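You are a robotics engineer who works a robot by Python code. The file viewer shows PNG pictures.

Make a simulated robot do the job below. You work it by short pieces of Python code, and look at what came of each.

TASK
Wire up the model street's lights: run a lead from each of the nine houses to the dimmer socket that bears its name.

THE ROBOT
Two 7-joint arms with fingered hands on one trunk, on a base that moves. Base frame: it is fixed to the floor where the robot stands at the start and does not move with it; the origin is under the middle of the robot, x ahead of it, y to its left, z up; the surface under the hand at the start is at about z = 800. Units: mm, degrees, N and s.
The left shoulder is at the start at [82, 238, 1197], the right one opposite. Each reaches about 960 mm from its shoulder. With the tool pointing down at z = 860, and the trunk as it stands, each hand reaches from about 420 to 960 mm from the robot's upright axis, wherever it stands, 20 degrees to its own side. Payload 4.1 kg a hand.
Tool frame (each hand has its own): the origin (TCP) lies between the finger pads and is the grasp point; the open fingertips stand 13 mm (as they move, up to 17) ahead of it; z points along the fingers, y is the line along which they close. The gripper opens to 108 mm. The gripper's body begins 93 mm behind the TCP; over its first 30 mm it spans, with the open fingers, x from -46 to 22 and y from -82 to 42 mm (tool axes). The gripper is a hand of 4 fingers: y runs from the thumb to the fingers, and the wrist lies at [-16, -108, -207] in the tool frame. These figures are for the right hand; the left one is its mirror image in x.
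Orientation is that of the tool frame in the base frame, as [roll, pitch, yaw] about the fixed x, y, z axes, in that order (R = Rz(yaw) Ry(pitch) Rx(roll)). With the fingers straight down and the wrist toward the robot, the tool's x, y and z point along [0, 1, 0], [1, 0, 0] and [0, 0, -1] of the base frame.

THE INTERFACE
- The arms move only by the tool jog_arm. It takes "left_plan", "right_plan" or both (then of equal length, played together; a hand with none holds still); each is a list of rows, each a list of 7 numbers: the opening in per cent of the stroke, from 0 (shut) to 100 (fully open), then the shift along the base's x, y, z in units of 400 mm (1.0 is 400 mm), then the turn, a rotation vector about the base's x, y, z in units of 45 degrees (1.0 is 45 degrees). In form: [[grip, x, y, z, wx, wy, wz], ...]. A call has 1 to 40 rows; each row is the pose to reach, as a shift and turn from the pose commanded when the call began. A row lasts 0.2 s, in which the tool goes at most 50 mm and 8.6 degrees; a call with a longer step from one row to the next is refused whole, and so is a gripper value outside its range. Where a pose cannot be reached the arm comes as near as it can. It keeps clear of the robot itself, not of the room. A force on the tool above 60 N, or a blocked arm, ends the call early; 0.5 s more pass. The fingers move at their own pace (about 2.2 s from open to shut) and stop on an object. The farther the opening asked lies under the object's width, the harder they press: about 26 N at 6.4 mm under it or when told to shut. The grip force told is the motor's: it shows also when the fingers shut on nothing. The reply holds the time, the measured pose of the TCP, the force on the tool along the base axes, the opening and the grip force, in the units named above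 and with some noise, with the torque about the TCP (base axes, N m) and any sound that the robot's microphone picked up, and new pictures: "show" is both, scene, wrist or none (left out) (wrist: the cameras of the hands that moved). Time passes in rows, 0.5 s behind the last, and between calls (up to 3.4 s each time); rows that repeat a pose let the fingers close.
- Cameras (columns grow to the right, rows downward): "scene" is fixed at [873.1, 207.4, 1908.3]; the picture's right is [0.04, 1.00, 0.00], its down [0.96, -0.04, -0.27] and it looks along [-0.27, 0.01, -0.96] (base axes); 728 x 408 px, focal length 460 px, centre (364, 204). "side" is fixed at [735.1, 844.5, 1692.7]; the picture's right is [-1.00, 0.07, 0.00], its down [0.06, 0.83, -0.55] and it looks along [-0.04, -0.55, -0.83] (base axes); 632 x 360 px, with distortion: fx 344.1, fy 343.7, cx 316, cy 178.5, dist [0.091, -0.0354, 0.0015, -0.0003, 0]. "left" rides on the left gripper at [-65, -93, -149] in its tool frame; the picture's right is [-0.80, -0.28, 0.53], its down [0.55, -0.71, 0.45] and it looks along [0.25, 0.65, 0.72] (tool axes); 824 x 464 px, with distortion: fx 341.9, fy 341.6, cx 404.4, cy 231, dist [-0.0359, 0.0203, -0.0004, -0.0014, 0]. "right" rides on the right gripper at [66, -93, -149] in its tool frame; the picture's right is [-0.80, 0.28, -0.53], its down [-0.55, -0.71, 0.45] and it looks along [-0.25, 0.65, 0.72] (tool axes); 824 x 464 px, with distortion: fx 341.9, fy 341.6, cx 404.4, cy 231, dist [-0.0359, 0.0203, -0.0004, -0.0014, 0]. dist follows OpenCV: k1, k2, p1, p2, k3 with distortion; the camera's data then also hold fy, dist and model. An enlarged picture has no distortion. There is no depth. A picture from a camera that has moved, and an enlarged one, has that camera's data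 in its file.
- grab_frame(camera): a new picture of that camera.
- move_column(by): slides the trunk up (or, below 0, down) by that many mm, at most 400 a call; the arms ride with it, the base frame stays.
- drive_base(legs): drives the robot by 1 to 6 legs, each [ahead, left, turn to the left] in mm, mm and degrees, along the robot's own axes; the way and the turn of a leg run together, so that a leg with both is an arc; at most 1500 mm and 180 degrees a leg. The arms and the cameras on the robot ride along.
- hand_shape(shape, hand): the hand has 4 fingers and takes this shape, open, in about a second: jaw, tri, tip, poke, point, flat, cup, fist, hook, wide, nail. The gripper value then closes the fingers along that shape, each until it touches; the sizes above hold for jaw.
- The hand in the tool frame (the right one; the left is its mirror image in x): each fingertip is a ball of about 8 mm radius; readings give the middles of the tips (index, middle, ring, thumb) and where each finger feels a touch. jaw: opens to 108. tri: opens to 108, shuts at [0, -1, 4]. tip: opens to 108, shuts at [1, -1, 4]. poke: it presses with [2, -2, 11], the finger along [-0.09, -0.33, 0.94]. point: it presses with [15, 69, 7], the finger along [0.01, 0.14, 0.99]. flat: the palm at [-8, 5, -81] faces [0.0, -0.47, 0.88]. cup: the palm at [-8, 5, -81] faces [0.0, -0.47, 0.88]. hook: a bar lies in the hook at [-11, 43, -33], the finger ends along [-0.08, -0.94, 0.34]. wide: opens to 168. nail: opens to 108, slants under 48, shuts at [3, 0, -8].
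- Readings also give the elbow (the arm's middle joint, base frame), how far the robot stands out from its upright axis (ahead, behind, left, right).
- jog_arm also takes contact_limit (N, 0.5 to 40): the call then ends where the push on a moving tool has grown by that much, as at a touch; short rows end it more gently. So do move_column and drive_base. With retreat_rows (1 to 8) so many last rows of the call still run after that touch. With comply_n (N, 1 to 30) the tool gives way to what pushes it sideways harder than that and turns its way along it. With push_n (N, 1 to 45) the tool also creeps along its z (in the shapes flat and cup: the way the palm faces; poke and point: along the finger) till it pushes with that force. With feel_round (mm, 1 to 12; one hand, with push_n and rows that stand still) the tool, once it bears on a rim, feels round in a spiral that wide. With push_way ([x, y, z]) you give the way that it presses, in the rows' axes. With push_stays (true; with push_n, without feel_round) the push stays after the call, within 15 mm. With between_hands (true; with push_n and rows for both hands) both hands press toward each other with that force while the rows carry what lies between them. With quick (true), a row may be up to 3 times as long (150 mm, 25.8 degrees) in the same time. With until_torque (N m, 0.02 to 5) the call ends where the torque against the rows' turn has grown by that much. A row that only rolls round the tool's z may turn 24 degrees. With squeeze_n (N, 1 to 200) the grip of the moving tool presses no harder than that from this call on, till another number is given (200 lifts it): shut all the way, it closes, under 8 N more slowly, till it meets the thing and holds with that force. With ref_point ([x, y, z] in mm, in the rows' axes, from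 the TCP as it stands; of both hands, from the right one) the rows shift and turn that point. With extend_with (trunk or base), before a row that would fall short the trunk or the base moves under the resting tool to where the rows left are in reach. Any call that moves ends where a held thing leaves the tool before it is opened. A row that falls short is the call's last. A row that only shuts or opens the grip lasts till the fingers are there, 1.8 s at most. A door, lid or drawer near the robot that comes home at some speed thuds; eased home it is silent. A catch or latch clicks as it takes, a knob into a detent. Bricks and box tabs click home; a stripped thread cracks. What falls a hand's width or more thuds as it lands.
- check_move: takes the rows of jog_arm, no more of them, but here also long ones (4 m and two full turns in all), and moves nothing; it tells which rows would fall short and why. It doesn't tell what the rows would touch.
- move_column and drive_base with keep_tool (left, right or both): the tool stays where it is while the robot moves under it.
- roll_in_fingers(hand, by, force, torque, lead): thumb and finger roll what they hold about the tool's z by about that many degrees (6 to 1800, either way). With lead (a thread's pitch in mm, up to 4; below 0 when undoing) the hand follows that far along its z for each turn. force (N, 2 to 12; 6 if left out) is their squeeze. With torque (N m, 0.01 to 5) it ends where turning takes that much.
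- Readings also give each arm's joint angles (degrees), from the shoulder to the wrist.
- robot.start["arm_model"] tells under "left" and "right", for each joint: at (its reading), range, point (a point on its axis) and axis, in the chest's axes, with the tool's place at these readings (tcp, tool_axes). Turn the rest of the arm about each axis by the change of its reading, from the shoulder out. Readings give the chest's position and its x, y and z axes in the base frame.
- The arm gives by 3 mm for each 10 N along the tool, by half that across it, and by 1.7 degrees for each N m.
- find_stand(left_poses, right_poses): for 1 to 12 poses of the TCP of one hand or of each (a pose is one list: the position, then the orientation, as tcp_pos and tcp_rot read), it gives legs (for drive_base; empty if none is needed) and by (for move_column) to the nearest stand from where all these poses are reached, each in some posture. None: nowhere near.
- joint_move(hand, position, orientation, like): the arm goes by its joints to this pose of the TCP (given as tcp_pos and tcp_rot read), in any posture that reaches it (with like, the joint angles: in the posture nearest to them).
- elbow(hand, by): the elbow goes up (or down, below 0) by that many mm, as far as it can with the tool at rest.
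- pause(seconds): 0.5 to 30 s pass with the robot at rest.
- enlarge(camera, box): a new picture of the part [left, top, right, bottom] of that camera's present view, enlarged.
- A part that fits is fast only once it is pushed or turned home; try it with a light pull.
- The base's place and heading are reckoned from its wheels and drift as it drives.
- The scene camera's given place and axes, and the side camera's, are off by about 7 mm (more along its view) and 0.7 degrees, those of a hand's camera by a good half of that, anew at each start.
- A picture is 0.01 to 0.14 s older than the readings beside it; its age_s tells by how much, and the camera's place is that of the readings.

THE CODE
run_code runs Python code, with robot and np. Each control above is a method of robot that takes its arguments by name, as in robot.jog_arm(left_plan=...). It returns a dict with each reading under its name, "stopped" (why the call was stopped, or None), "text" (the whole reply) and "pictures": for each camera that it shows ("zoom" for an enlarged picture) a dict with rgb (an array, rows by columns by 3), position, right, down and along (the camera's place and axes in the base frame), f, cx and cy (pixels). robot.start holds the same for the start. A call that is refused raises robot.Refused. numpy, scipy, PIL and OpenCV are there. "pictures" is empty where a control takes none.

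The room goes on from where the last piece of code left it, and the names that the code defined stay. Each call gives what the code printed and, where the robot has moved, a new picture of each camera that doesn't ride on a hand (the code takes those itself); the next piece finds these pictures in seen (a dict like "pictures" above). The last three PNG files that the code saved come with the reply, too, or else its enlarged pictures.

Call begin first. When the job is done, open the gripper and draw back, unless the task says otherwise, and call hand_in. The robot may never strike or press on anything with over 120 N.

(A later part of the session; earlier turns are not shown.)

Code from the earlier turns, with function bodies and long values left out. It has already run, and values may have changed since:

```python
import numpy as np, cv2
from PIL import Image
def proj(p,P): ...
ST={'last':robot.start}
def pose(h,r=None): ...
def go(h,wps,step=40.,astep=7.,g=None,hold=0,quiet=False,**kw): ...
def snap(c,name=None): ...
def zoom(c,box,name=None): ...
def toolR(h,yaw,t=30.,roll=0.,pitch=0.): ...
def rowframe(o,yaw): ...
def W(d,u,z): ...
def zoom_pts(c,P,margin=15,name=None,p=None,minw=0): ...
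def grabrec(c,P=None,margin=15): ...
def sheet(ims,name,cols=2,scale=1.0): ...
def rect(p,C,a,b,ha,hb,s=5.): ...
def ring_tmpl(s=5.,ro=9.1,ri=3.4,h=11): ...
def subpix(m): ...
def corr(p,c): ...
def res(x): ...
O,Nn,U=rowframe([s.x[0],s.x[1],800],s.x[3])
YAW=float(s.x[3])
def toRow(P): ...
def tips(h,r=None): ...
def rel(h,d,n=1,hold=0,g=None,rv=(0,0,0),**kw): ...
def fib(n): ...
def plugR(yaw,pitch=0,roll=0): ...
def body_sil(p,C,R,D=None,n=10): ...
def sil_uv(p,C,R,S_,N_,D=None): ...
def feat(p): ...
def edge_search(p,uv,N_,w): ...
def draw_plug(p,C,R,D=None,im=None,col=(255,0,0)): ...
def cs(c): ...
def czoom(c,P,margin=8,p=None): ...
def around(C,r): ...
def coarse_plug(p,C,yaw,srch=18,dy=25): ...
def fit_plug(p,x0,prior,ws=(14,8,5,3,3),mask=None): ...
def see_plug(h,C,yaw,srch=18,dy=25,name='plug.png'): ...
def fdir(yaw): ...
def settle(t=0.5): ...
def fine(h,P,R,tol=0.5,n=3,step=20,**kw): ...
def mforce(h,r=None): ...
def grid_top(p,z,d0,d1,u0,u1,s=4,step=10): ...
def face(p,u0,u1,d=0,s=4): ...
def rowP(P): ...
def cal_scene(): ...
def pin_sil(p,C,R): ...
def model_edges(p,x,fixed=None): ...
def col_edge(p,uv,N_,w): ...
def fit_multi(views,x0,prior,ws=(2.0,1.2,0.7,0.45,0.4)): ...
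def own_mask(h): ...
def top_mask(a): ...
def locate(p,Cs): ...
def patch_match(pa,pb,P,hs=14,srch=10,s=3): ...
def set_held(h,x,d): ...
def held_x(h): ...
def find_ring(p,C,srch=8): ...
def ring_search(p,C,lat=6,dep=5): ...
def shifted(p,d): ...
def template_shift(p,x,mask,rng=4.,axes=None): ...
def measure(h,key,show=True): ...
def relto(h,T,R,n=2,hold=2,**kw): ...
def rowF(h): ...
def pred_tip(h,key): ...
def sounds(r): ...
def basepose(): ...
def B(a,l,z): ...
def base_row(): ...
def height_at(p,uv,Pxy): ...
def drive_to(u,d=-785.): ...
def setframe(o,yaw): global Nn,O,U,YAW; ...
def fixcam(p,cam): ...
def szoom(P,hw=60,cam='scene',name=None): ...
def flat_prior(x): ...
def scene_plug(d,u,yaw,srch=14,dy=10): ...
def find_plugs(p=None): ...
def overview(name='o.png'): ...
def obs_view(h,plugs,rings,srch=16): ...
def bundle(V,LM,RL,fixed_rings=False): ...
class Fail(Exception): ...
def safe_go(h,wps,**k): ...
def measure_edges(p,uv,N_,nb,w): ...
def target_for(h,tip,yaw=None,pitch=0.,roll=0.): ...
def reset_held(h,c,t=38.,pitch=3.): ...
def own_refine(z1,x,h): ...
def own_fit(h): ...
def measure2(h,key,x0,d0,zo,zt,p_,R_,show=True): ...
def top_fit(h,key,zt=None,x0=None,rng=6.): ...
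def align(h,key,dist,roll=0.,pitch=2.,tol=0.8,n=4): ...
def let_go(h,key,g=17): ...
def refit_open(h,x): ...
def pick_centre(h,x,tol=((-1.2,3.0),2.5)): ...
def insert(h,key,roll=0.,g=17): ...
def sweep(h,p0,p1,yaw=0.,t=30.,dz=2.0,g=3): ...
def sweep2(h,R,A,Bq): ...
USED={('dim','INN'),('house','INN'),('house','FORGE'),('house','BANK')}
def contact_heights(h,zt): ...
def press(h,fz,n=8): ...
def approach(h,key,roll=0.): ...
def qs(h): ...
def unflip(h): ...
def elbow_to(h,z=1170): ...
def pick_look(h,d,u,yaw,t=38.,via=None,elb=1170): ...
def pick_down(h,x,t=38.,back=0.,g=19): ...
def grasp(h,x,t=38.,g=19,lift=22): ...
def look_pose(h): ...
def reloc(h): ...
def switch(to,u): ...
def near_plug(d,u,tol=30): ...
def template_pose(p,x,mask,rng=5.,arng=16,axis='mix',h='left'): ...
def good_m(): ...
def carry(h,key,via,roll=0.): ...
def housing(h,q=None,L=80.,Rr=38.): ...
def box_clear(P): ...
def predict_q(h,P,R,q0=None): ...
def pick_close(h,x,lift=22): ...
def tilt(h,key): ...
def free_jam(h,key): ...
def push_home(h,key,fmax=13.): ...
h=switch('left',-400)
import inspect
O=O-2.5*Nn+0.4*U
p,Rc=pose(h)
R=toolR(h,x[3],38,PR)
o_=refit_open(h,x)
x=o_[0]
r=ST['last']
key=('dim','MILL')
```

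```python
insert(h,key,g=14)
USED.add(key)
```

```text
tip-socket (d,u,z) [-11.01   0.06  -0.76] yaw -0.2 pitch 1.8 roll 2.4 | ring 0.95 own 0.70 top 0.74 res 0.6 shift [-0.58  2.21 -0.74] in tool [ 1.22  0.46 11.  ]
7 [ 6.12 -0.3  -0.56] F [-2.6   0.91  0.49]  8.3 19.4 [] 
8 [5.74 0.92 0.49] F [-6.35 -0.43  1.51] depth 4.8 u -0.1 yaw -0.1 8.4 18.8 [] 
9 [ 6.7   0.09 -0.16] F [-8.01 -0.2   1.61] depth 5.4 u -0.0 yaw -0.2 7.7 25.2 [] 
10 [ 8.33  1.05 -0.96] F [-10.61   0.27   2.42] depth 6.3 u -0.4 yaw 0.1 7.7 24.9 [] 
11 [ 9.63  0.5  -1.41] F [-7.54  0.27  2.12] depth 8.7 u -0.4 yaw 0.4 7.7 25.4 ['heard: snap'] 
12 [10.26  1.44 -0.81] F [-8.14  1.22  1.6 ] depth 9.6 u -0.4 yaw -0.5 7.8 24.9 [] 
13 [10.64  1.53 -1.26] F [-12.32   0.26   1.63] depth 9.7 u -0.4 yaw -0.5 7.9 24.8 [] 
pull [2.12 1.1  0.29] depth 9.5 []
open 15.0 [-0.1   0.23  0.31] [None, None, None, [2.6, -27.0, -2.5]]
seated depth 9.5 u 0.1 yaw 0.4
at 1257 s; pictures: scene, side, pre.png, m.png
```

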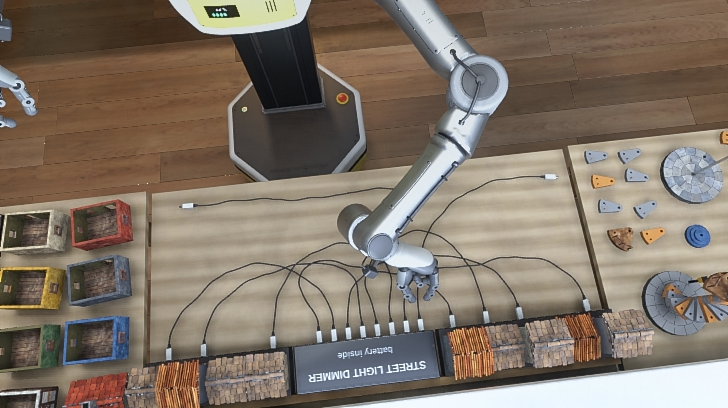

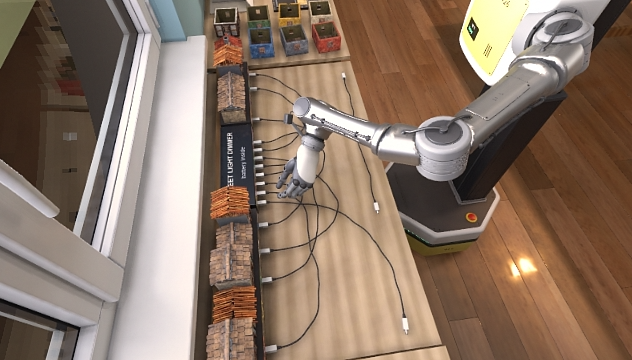

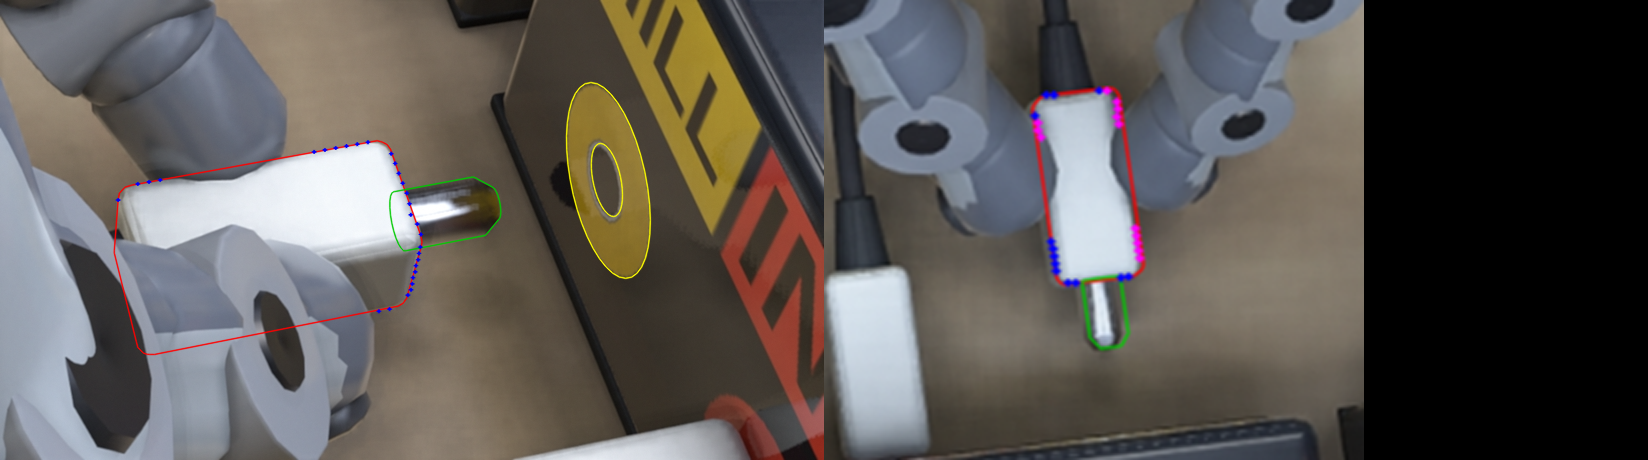

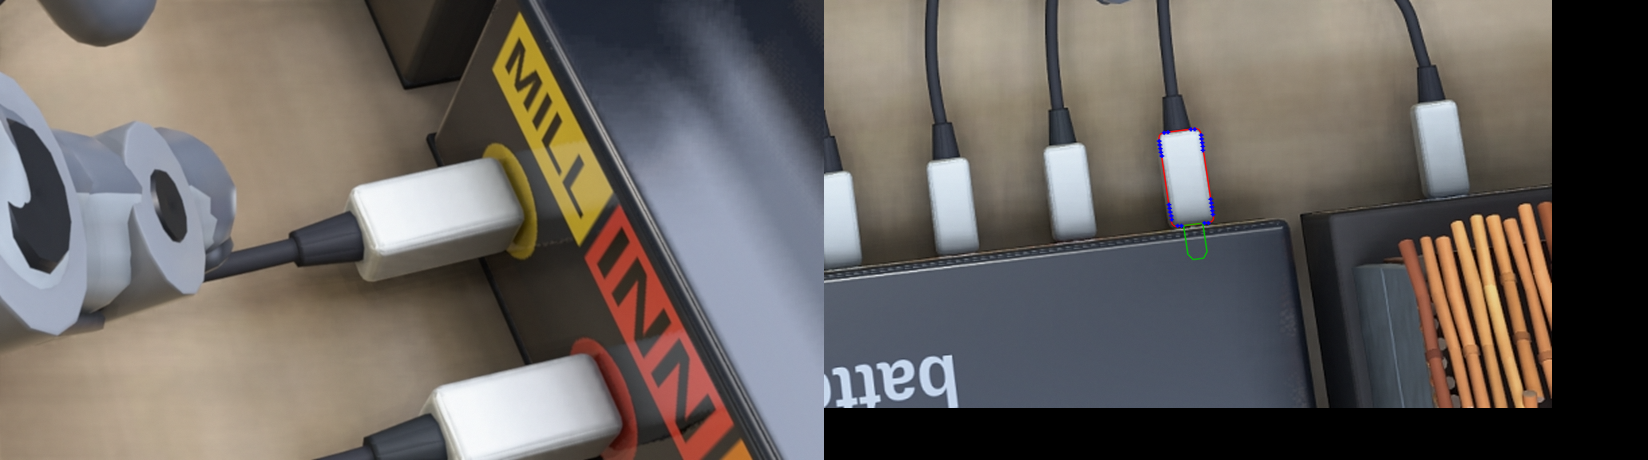

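```python
safe_go(h,[(W(-200,130,950),toolR(h,YAW-20,35)),(W(-260,100,1020),toolR(h,YAW-30,25))],quiet=True,g=21)
overview(); print(find_plugs())
```

```text
[array([-13.99,  99.15,  -0.6 ]), array([-14.11, -66.8 ,   0.02]), array([-14.25,  65.73,  -1.01]), array([-14.28,  32.66,   0.63]), array([-14.34, -33.73,  -0.82]), array([-14.4 ,  -0.68,   1.13]), array([ -14.73, -100.46,    2.99]), array([-15.16, 132.3 ,   2.61]), array([ -16.35, -439.7 ,    3.38]), array([-329.59,  506.12,   80.66]), array([-351.97,  139.44,   -0.64]), array([-358.45, -393.5 ,  -91.88])]
at 1258 s; pictures: scene, side, o.png
```

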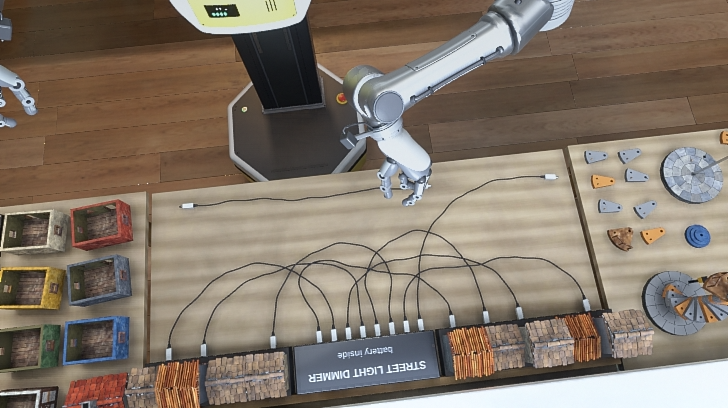

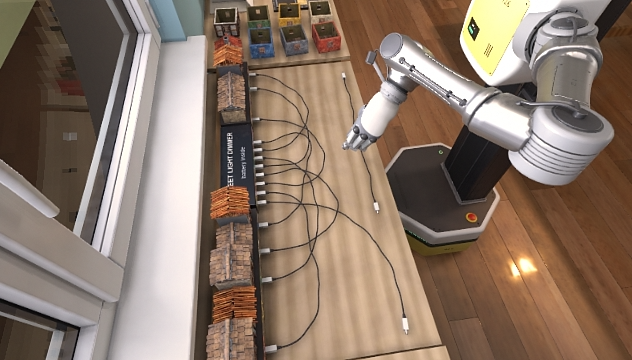

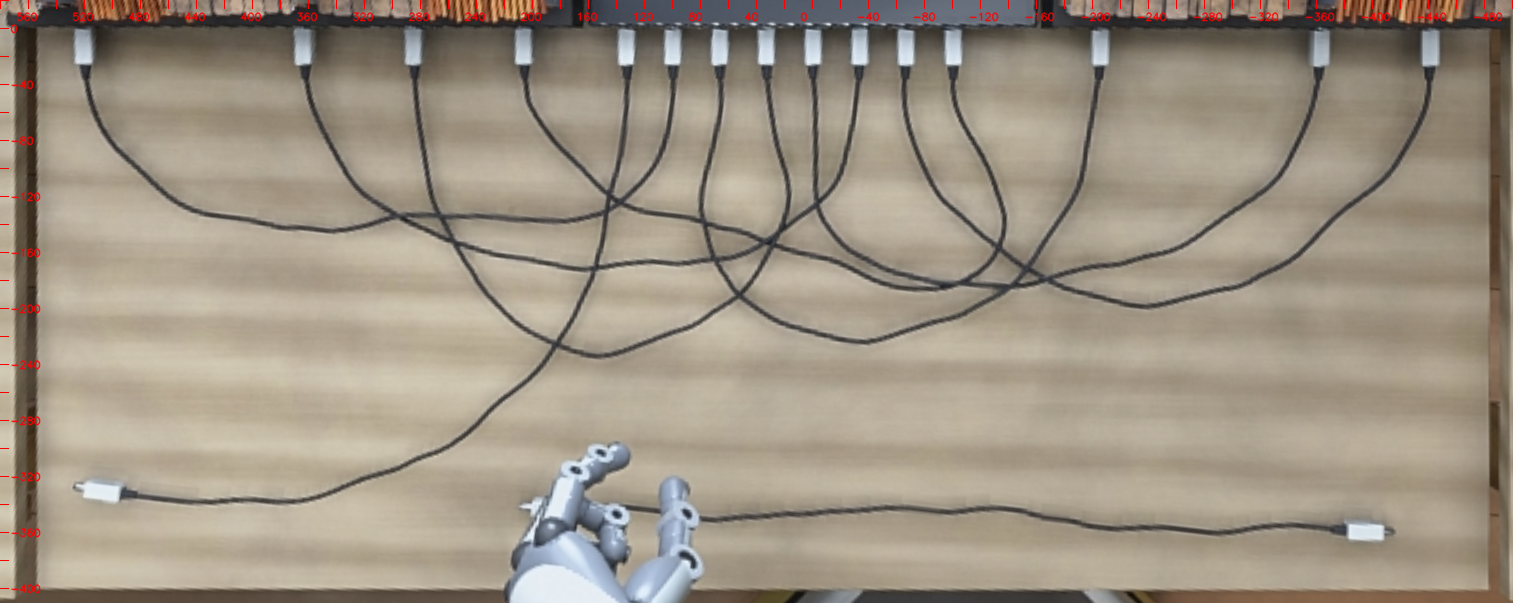

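```python
try:
    h=switch('right',660)
except Fail as e:
    print('FAIL',e); h='right'
overview(); print(find_plugs())
```

```text
base (array([-790.1 ,  660.76]), -0.05748008326906984) None
reloc ['plug', 'ring'] shift d,u -3.9 3.2 yaw -0.64
[array([-13.98,  99.15,  -0.46]), array([-14.07, -66.82,   0.13]), array([-14.34,  32.71,   0.57]), array([-14.4 ,  65.78,  -1.35]), array([-14.44,  -0.66,   1.63]), array([-14.63, -33.66,  -0.75]), array([ -14.74, -100.47,    3.42]), array([-15.42, 132.28,   2.57]), array([ -16.42, -439.7 ,    4.21]), array([-333.83,  426.81,  -12.99]), array([-341.44,  187.83,   88.7 ]), array([-355.11,  412.84,    3.  ]), array([-358.47, -393.27,  -91.77])]
at 1268 s; pictures: scene, side, o.png
```

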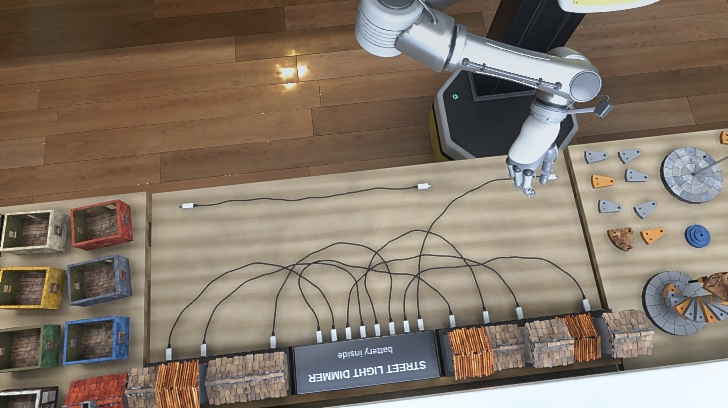

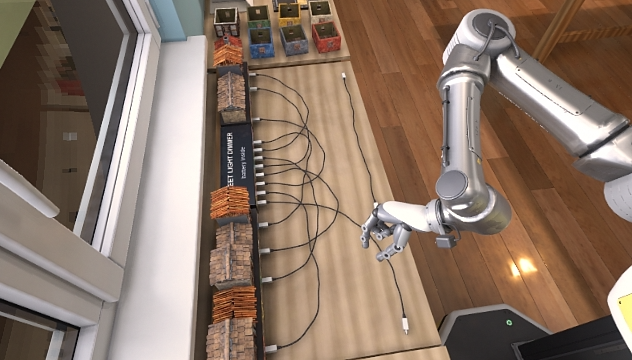

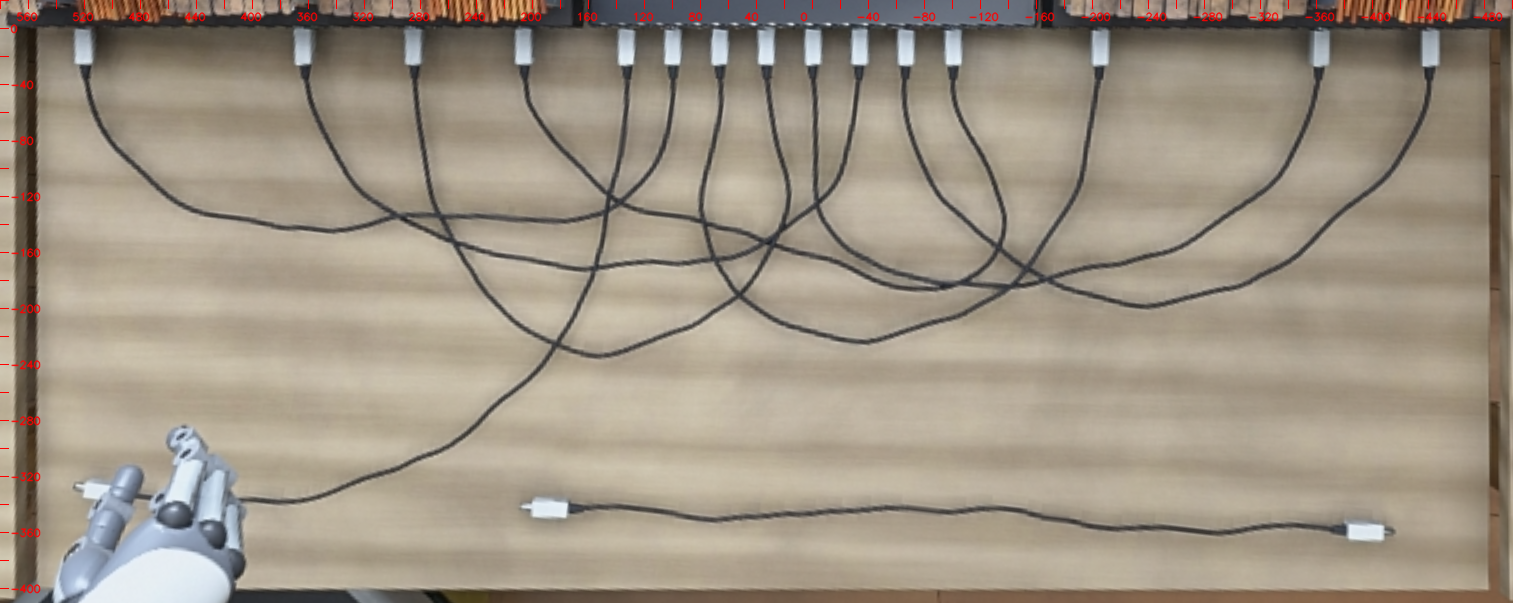

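```python
try:
    x=pick_look(h,-329.6,506.1,82,elb=1160)
    print(x)
except Fail as e:
    print('FAIL',e)
```

```text
FAIL right hand would fall short: row 2, 3, 4 (row 2: joint 4 at its end (1 is at the shoulder); short by 12.0 mm and 1.0 degrees; the last pose is in reach with the trunk moved by 50.0 mm; with extend_with the robot looks for a place from which the rows are in reach)
right fingertips at the last pose, as now bent (base frame): [[548.0, 625.0, 913.0], [503.0, 612.0, 950.0], [487.0, 602.0, 946.0], [521.0, 652.0, 913.0]]
at 1268 s; pictures: scene, side
```

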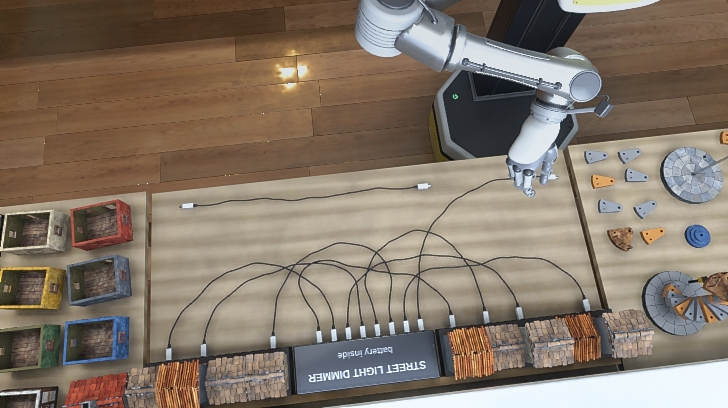

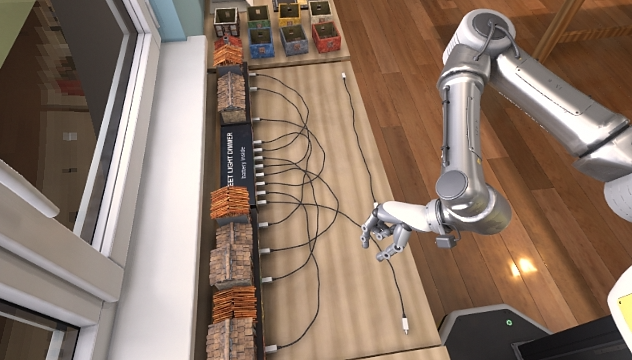

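```python
drive_to(662,d=-838)
try:
    look_pose(h); reloc(h)
except Fail as e:
    print('FAIL reloc',e)
try:
    x=pick_look(h,-329.6,506.1,82,elb=1160)
    print(x)
except Fail as e:
    print('FAIL',e)
```

```text
base (array([-836.42,  664.74]), 0.5824685406210989) None
FAIL reloc too few marks: 1 of 2
elbow [407.6, 336.0, 1242.7] [  83.1   65.7  -98.3  143.9 -153.9   88.4  -11.5]
[  61.6   79.8  -88.5  128.6 -164.2   31.9  -51.3]
plug row [-332.72  504.35  804.8 ] yaw-row 81.3 score 0.86 inl 0.76
[536.71 672.39 804.8   82.23  -0.01  -0.05]
at 1278 s; pictures: scene, side, plug.png
```

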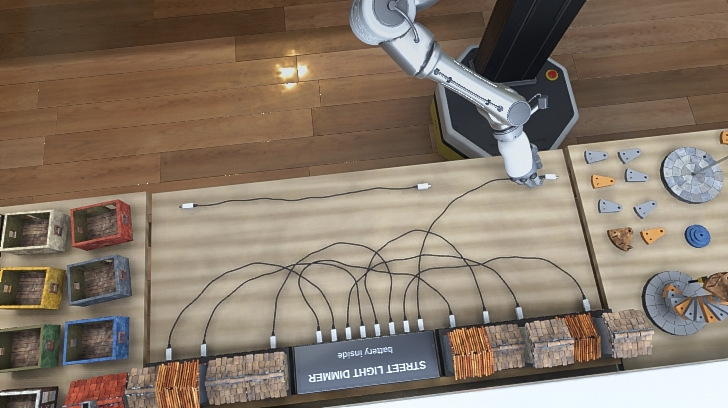

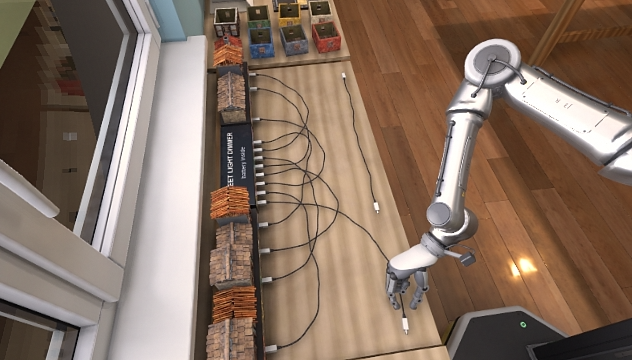

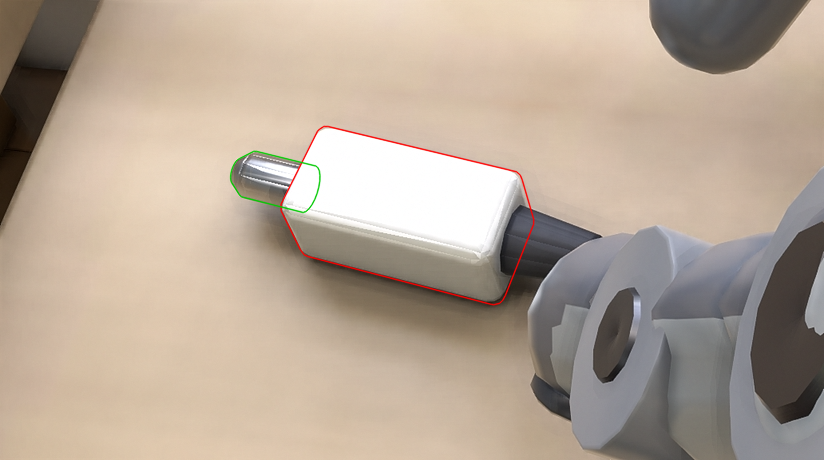

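```python
O=O-1.5*Nn-1.0*U
PR=1.2
try:
    pick_down(h,x,back=0.8,g=19)
    pick_centre(h,x)
except Fail as e:
    print('FAIL',e)
r=robot.pause(seconds=0.5); print(r[h+'_tcp_pos'],r[h+'_tcp_rot'],r.get(h+'_touch'),r[h+'_fingertips'],r[h+'_mean force'])
```

```text
down: tcp z 813.7 F [0.05 0.3  0.81] err [ 0.31 -0.16] touch [None, None, None, [-6.6, -20.8, 12.3]]
plug ahead -0.3 left -1.2
[536.1, 669.2, 813.7] [-178.4, -38.2, 81.4] [None, None, None, [-6.8, -20.6, 12.3]] [[-0.2, 18.0, 4.2], [-10.0, -2.9, -51.2], [-27.1, -6.9, -59.9], [-1.0, -19.3, 3.6]] [-0.24, 0.21, 1.07]
at 1284 s; pictures: scene, side, plug2.png
```

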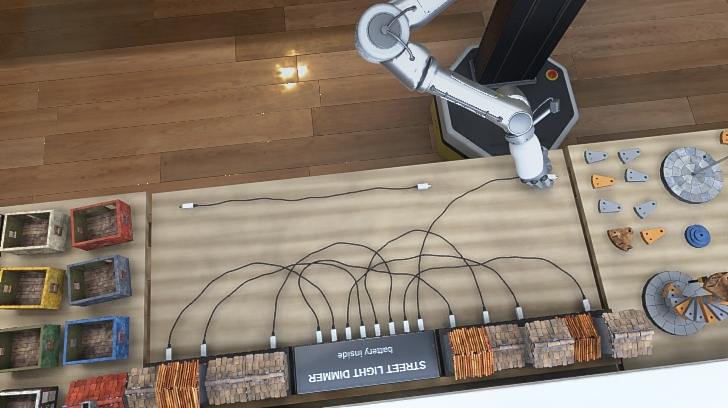

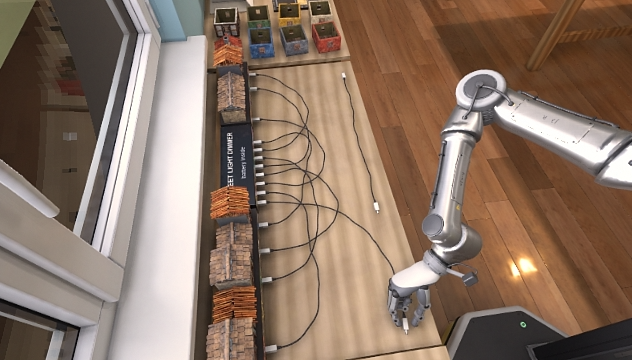

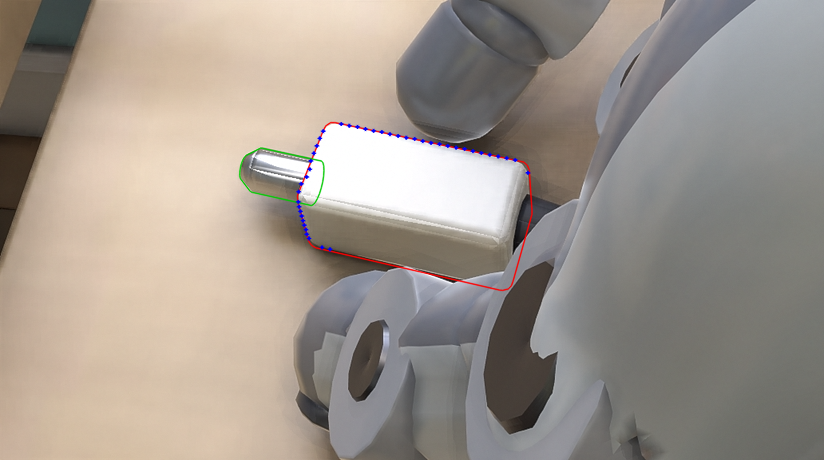

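```python
def level_tips(h,x,g=15):
    roll=PR
    rel(h,(0,0,0),g=g,hold=3,squeeze_n=12)
    for i in range(4):
        press(h,3.0)
        r=robot.pause(seconds=0.5); t=r.get(h+'_touch') or [None]*4
        ti=t[0] is not None and t[0][2]>8; tt=t[3] is not None and t[3][2]>8
        print('level',round(roll,1),r[h+'_tcp_pos'],t,r[h+'_fingertips'][0],r[h+'_fingertips'][3],r[h+'_mean force'],r[h+'_opening'])
        if ti: break
        roll+=1.0
        p,Rc=pose(h)
        go(h,[(None,toolR(h,x[3],38,roll))],hold=2,quiet=True)
level_tips(h,x)
o_=refit_open(h,x); print(o_[:3]); x=o_[0]
```

```text
level 1.2 [535.7, 669.4, 813.2] [[-4.8, 16.4, 12.7], None, None, [-7.0, -19.8, 11.8]] [0.8, 14.8, 4.3] [-0.3, -16.8, 3.7] [-0.72, -0.24, 2.25] 17.9
(array([536.03, 671.73, 804.76,  83.2 ,  -0.1 ,  -0.09]), np.float64(-0.03420157450962691), np.float64(-0.06555851248252562))
at 1289 s; pictures: scene, side, 2199_zoom.png
```

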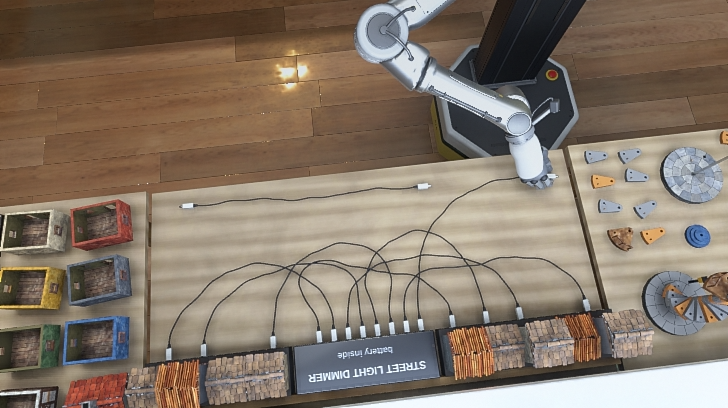

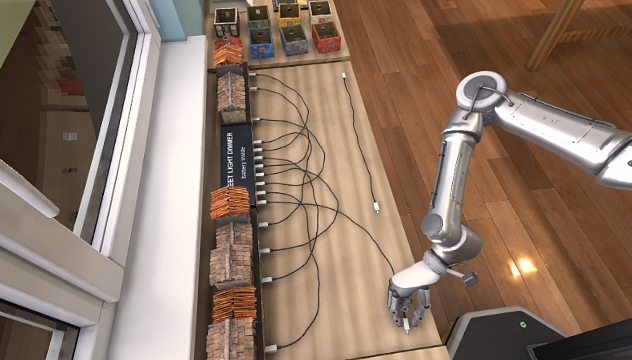

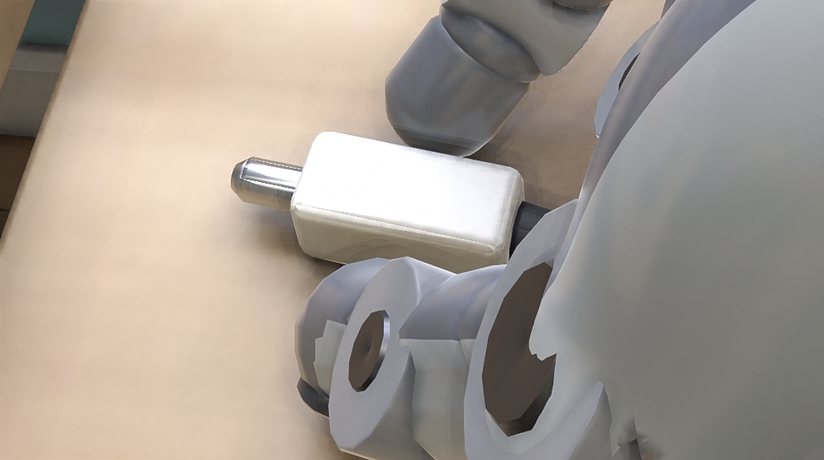

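```python
pick_close(h,x,lift=22)
key=('house','MILL')
carry(h,key,[(W(-300,480,865),None),(W(-215,450,872),toolR(h,YAW+50,38)),(W(-140,436,868),toolR(h,YAW+12,38))])
print(qs(h))
```

```text
pre-closed 11.4 z 812.0 -> 811.9 [-0.35 -0.85  5.39] [[-1.7, 8.8, 7.9], None, None, [-4.6, -13.7, 8.8]]
closed 10.3 11.5 z 813.3 -> 813.3 F [-1.39 -0.44  4.68]
lifted 10.6 7.9 in tool [-1.81 -2.63  9.2 ] pitch 1.5 score 0.45 F [ 0.05 -0.01 -0.31]
carried; in tool [-2.17 -4.1   9.94] yaw -1.2 pitch 3.0 score 0.85 8.8 8.3 [68.6, 40.1, -72.6, 81.5, -149.5, 98.6, -18.3]
tip-socket (d,u,z) [-29.21  -3.13   3.01] yaw 0.8 pitch 1.4 roll -0.3 | ring 0.97 own 0.84 top 0.68 res 0.8 shift [-3.81 -2.54  0.18] in tool [-1.26 -4.18 10.42]
[  71.8   37.2  -78.7   70.8 -145.8   89.7  -19.4]
at 1307 s; pictures: scene, side, plug2.png, m.png
```

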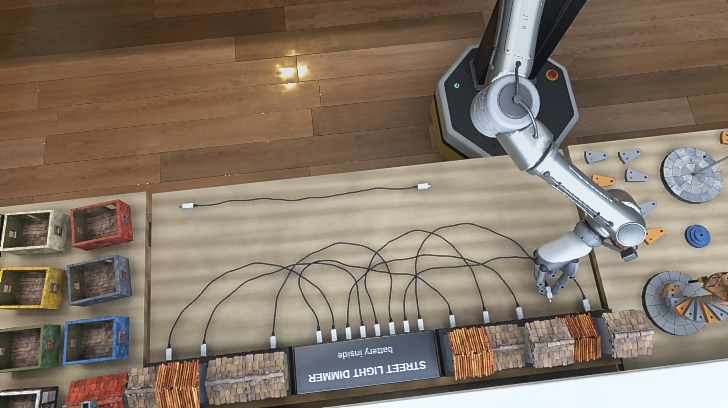

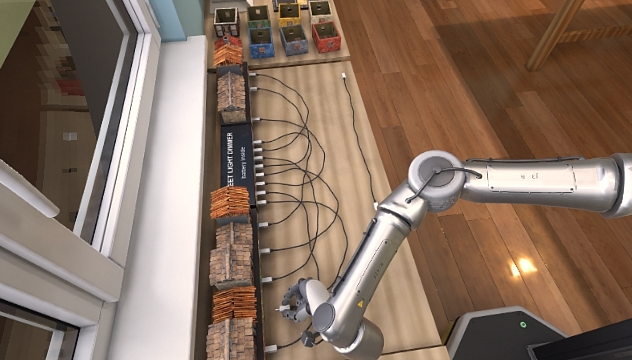

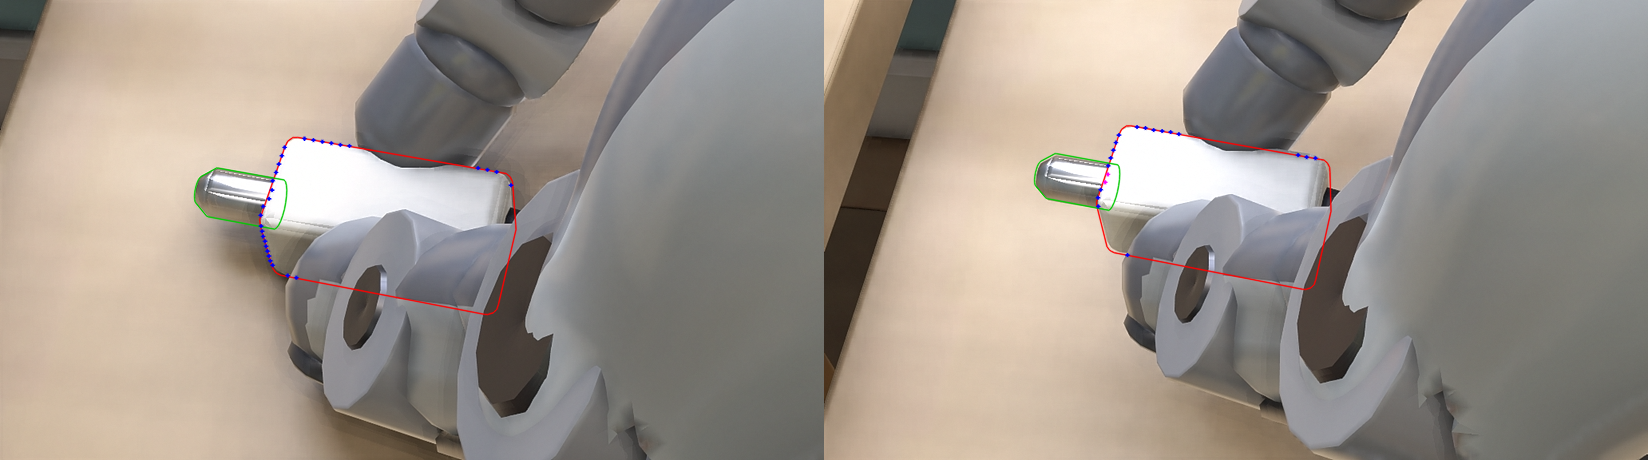

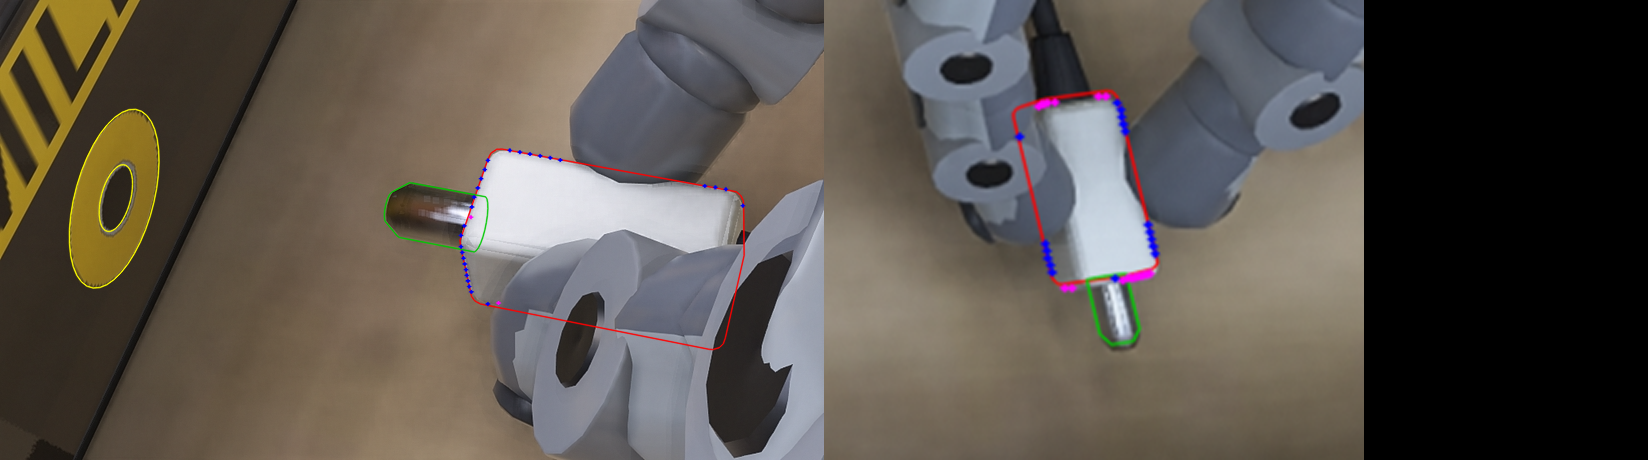

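```python
insert(h,key,g=17)
USED.add(key)
```

```text
tip-socket (d,u,z) [-11.38   0.25  -0.36] yaw 1.0 pitch 1.4 roll 0.0 | ring 0.96 own 0.85 top 0.75 res 0.7 shift [-3.58 -1.64 -0.41] in tool [-0.46 -2.35  8.89]
7 [ 4.61 -0.41  1.44] F [-5.49  0.12  0.7 ] depth 4.7 u 0.5 yaw 2.5 8.1 18.7 [] 
8 [ 5.8  -0.62  0.83] F [-8.   -0.47  1.9 ] depth 5.4 u 0.5 yaw 2.4 8.1 19.4 [] 
9 [ 5.31 -0.32 -0.16] F [-10.38   0.52   2.11] depth 6.3 u 0.6 yaw 4.6 8.0 24.9 [] 
10 [ 7.51 -0.36 -0.36] F [-9.3  -0.23  3.1 ] depth 7.7 u 0.5 yaw 3.7 8.0 24.8 [] 
11 [ 9.71 -0.64 -0.86] F [-8.25 -0.56  2.3 ] depth 9.5 u 0.6 yaw 3.7 8.0 25.1 ['heard: snap'] 
12 [10.33  0.7   0.54] F [-10.41   0.46   3.61] depth 9.7 u 0.1 yaw 2.1 8.0 24.9 [] 
13 [10.48 -0.13  0.17] F [-10.85   0.3    3.  ] depth 10.4 u 1.5 yaw 6.6 8.0 25.0 [] 
pull [ 2.64 -0.25  0.7 ] depth 9.8 []
open 20.7 [ 0.91 -0.14  0.24] None
seated depth 9.9 u 0.0 yaw 0.6
at 1334 s; pictures: scene, side, pre.png, m.png
```

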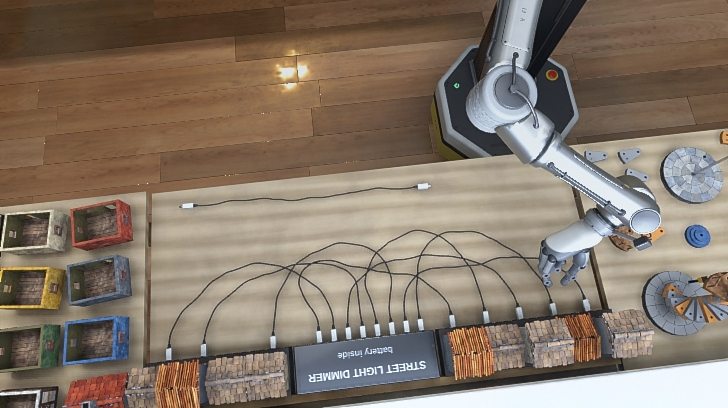

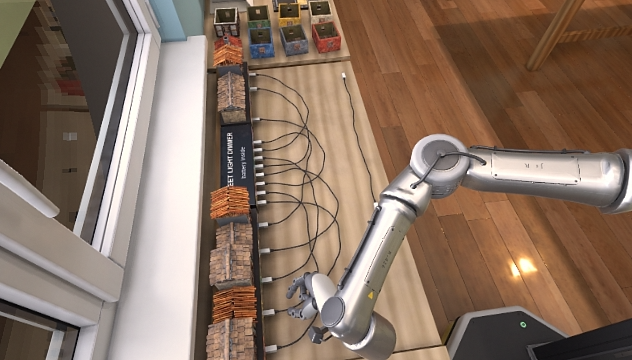

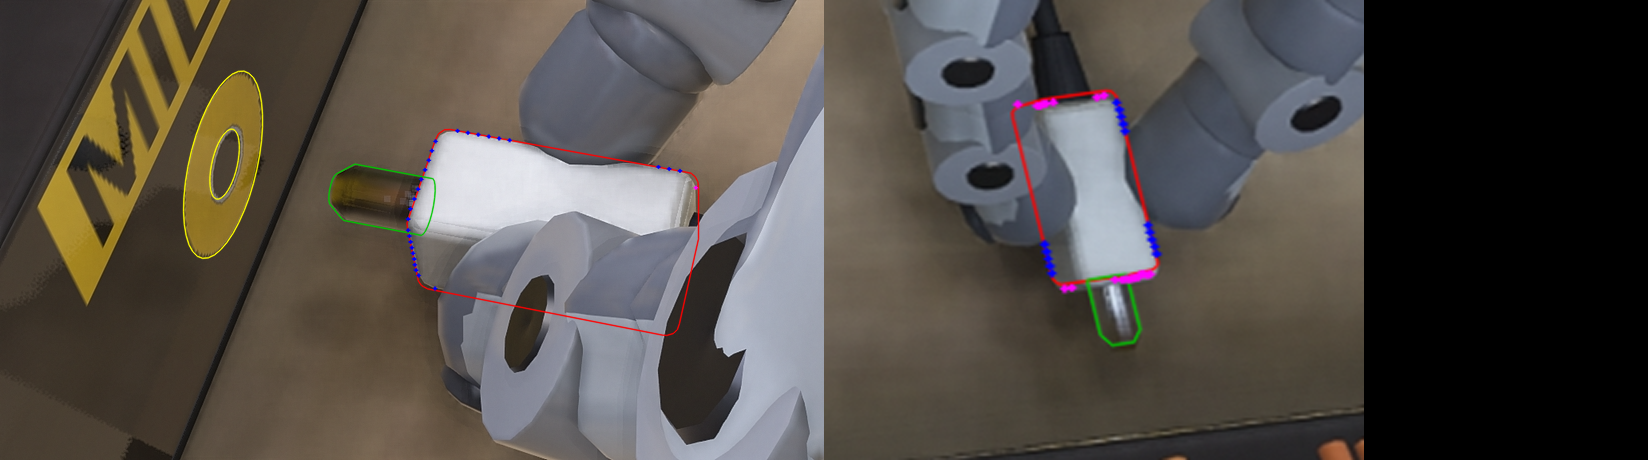

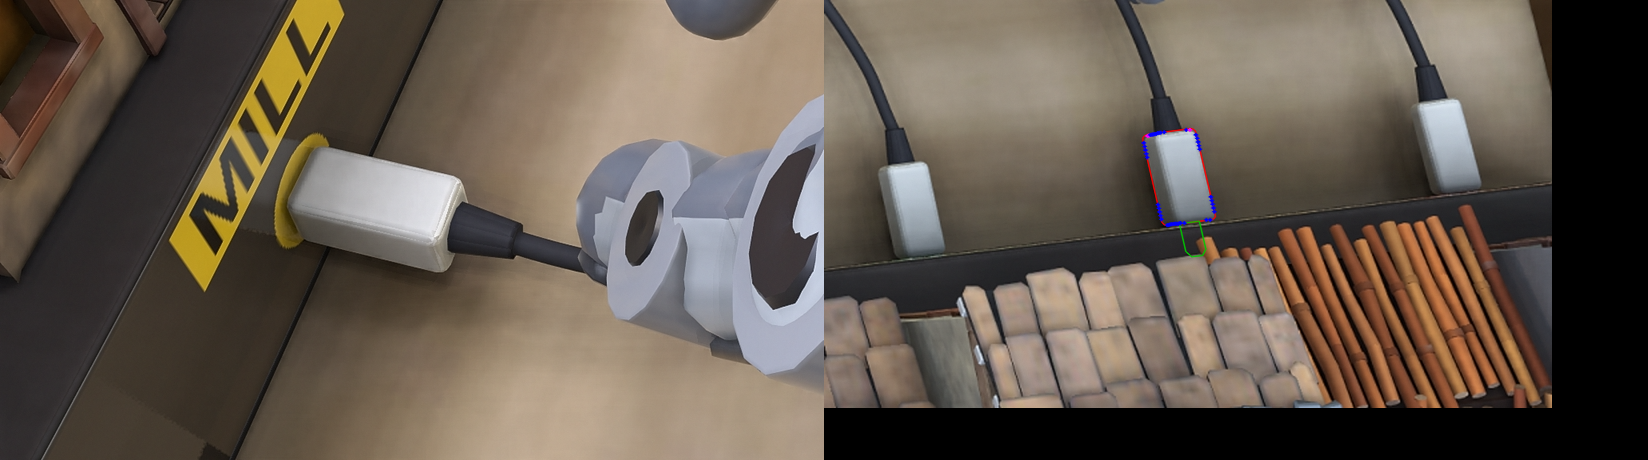

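```python
safe_go(h,[(W(-200,430,950),toolR(h,YAW+20,35))],quiet=True,g=21,hold=2)
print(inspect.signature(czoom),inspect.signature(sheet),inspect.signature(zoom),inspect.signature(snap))
r=robot.grab_frame(camera='right')
Image.fromarray(r['pictures']['right']['rgb']).save('r1.png')
safe_go(h,[(W(-260,430,1020),toolR(h,YAW+30,25))],quiet=True,g=21)
drive_to(180,d=-838)
try:
    look_pose(h); reloc(h)
except Fail as e:
    print('FAIL reloc',e)
overview(); print(find_plugs())
```

```text
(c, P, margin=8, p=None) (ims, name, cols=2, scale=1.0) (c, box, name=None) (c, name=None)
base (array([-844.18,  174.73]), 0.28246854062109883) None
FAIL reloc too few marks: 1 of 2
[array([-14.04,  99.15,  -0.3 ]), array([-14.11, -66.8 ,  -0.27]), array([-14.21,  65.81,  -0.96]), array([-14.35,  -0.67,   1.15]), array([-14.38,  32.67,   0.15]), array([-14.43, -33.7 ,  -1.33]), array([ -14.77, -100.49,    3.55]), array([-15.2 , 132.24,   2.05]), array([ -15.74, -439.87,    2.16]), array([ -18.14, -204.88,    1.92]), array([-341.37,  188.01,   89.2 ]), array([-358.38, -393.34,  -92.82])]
at 1342 s; pictures: scene, side, r1.png, o.png
```

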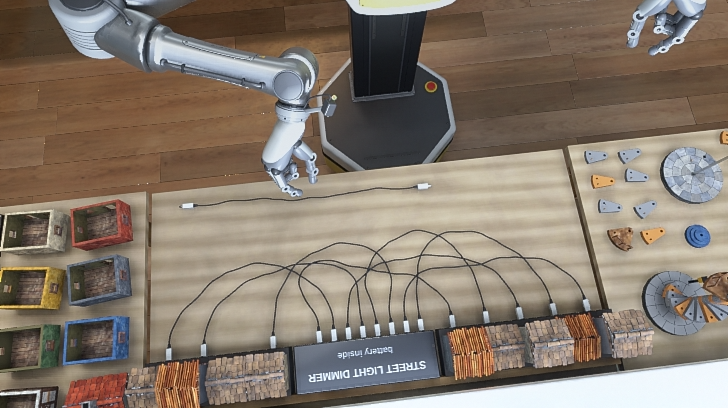

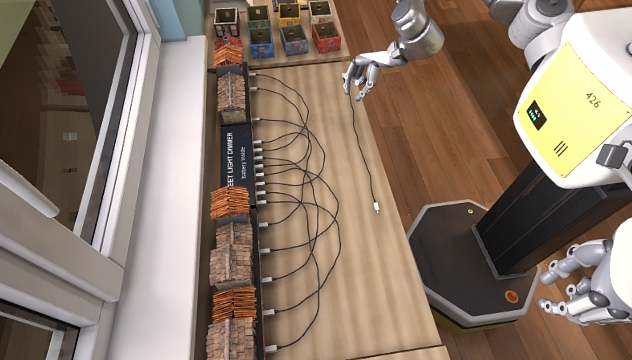

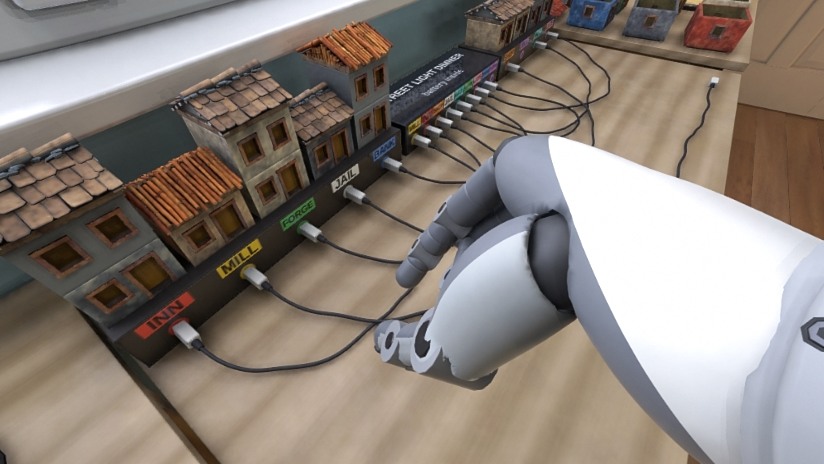

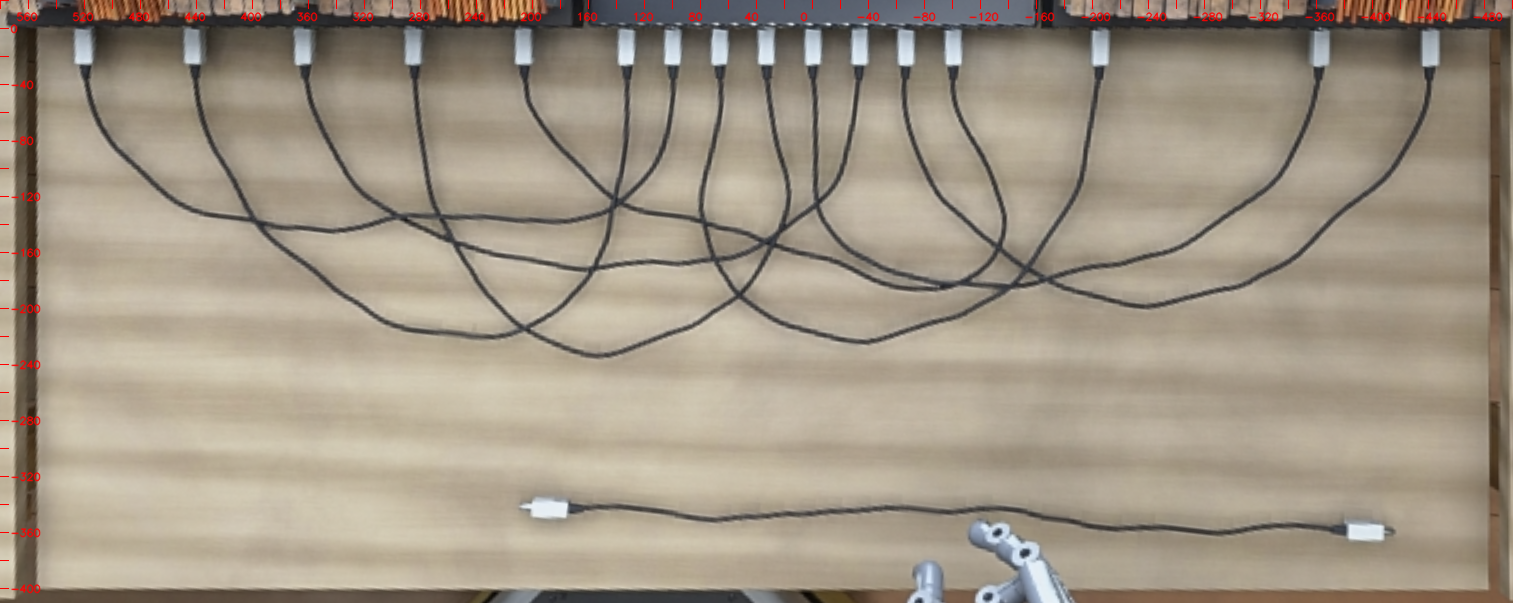

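```python
safe_go(h,[(W(-260,-100,1000),toolR(h,YAW+25,30)),(W(-220,-140,950),toolR(h,YAW+15,35))],quiet=True,g=21,hold=2)
try:
    reloc(h)
except Fail as e:
    print('FAIL reloc',e)
r=robot.grab_frame(camera='right')
pic=r['pictures']['right']
im=pic['rgb'].copy()
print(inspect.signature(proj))
Image.fromarray(im).save('r1.png')
```

```text
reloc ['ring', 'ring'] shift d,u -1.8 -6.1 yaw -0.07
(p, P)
at 1344 s; pictures: scene, side, r1.png
```

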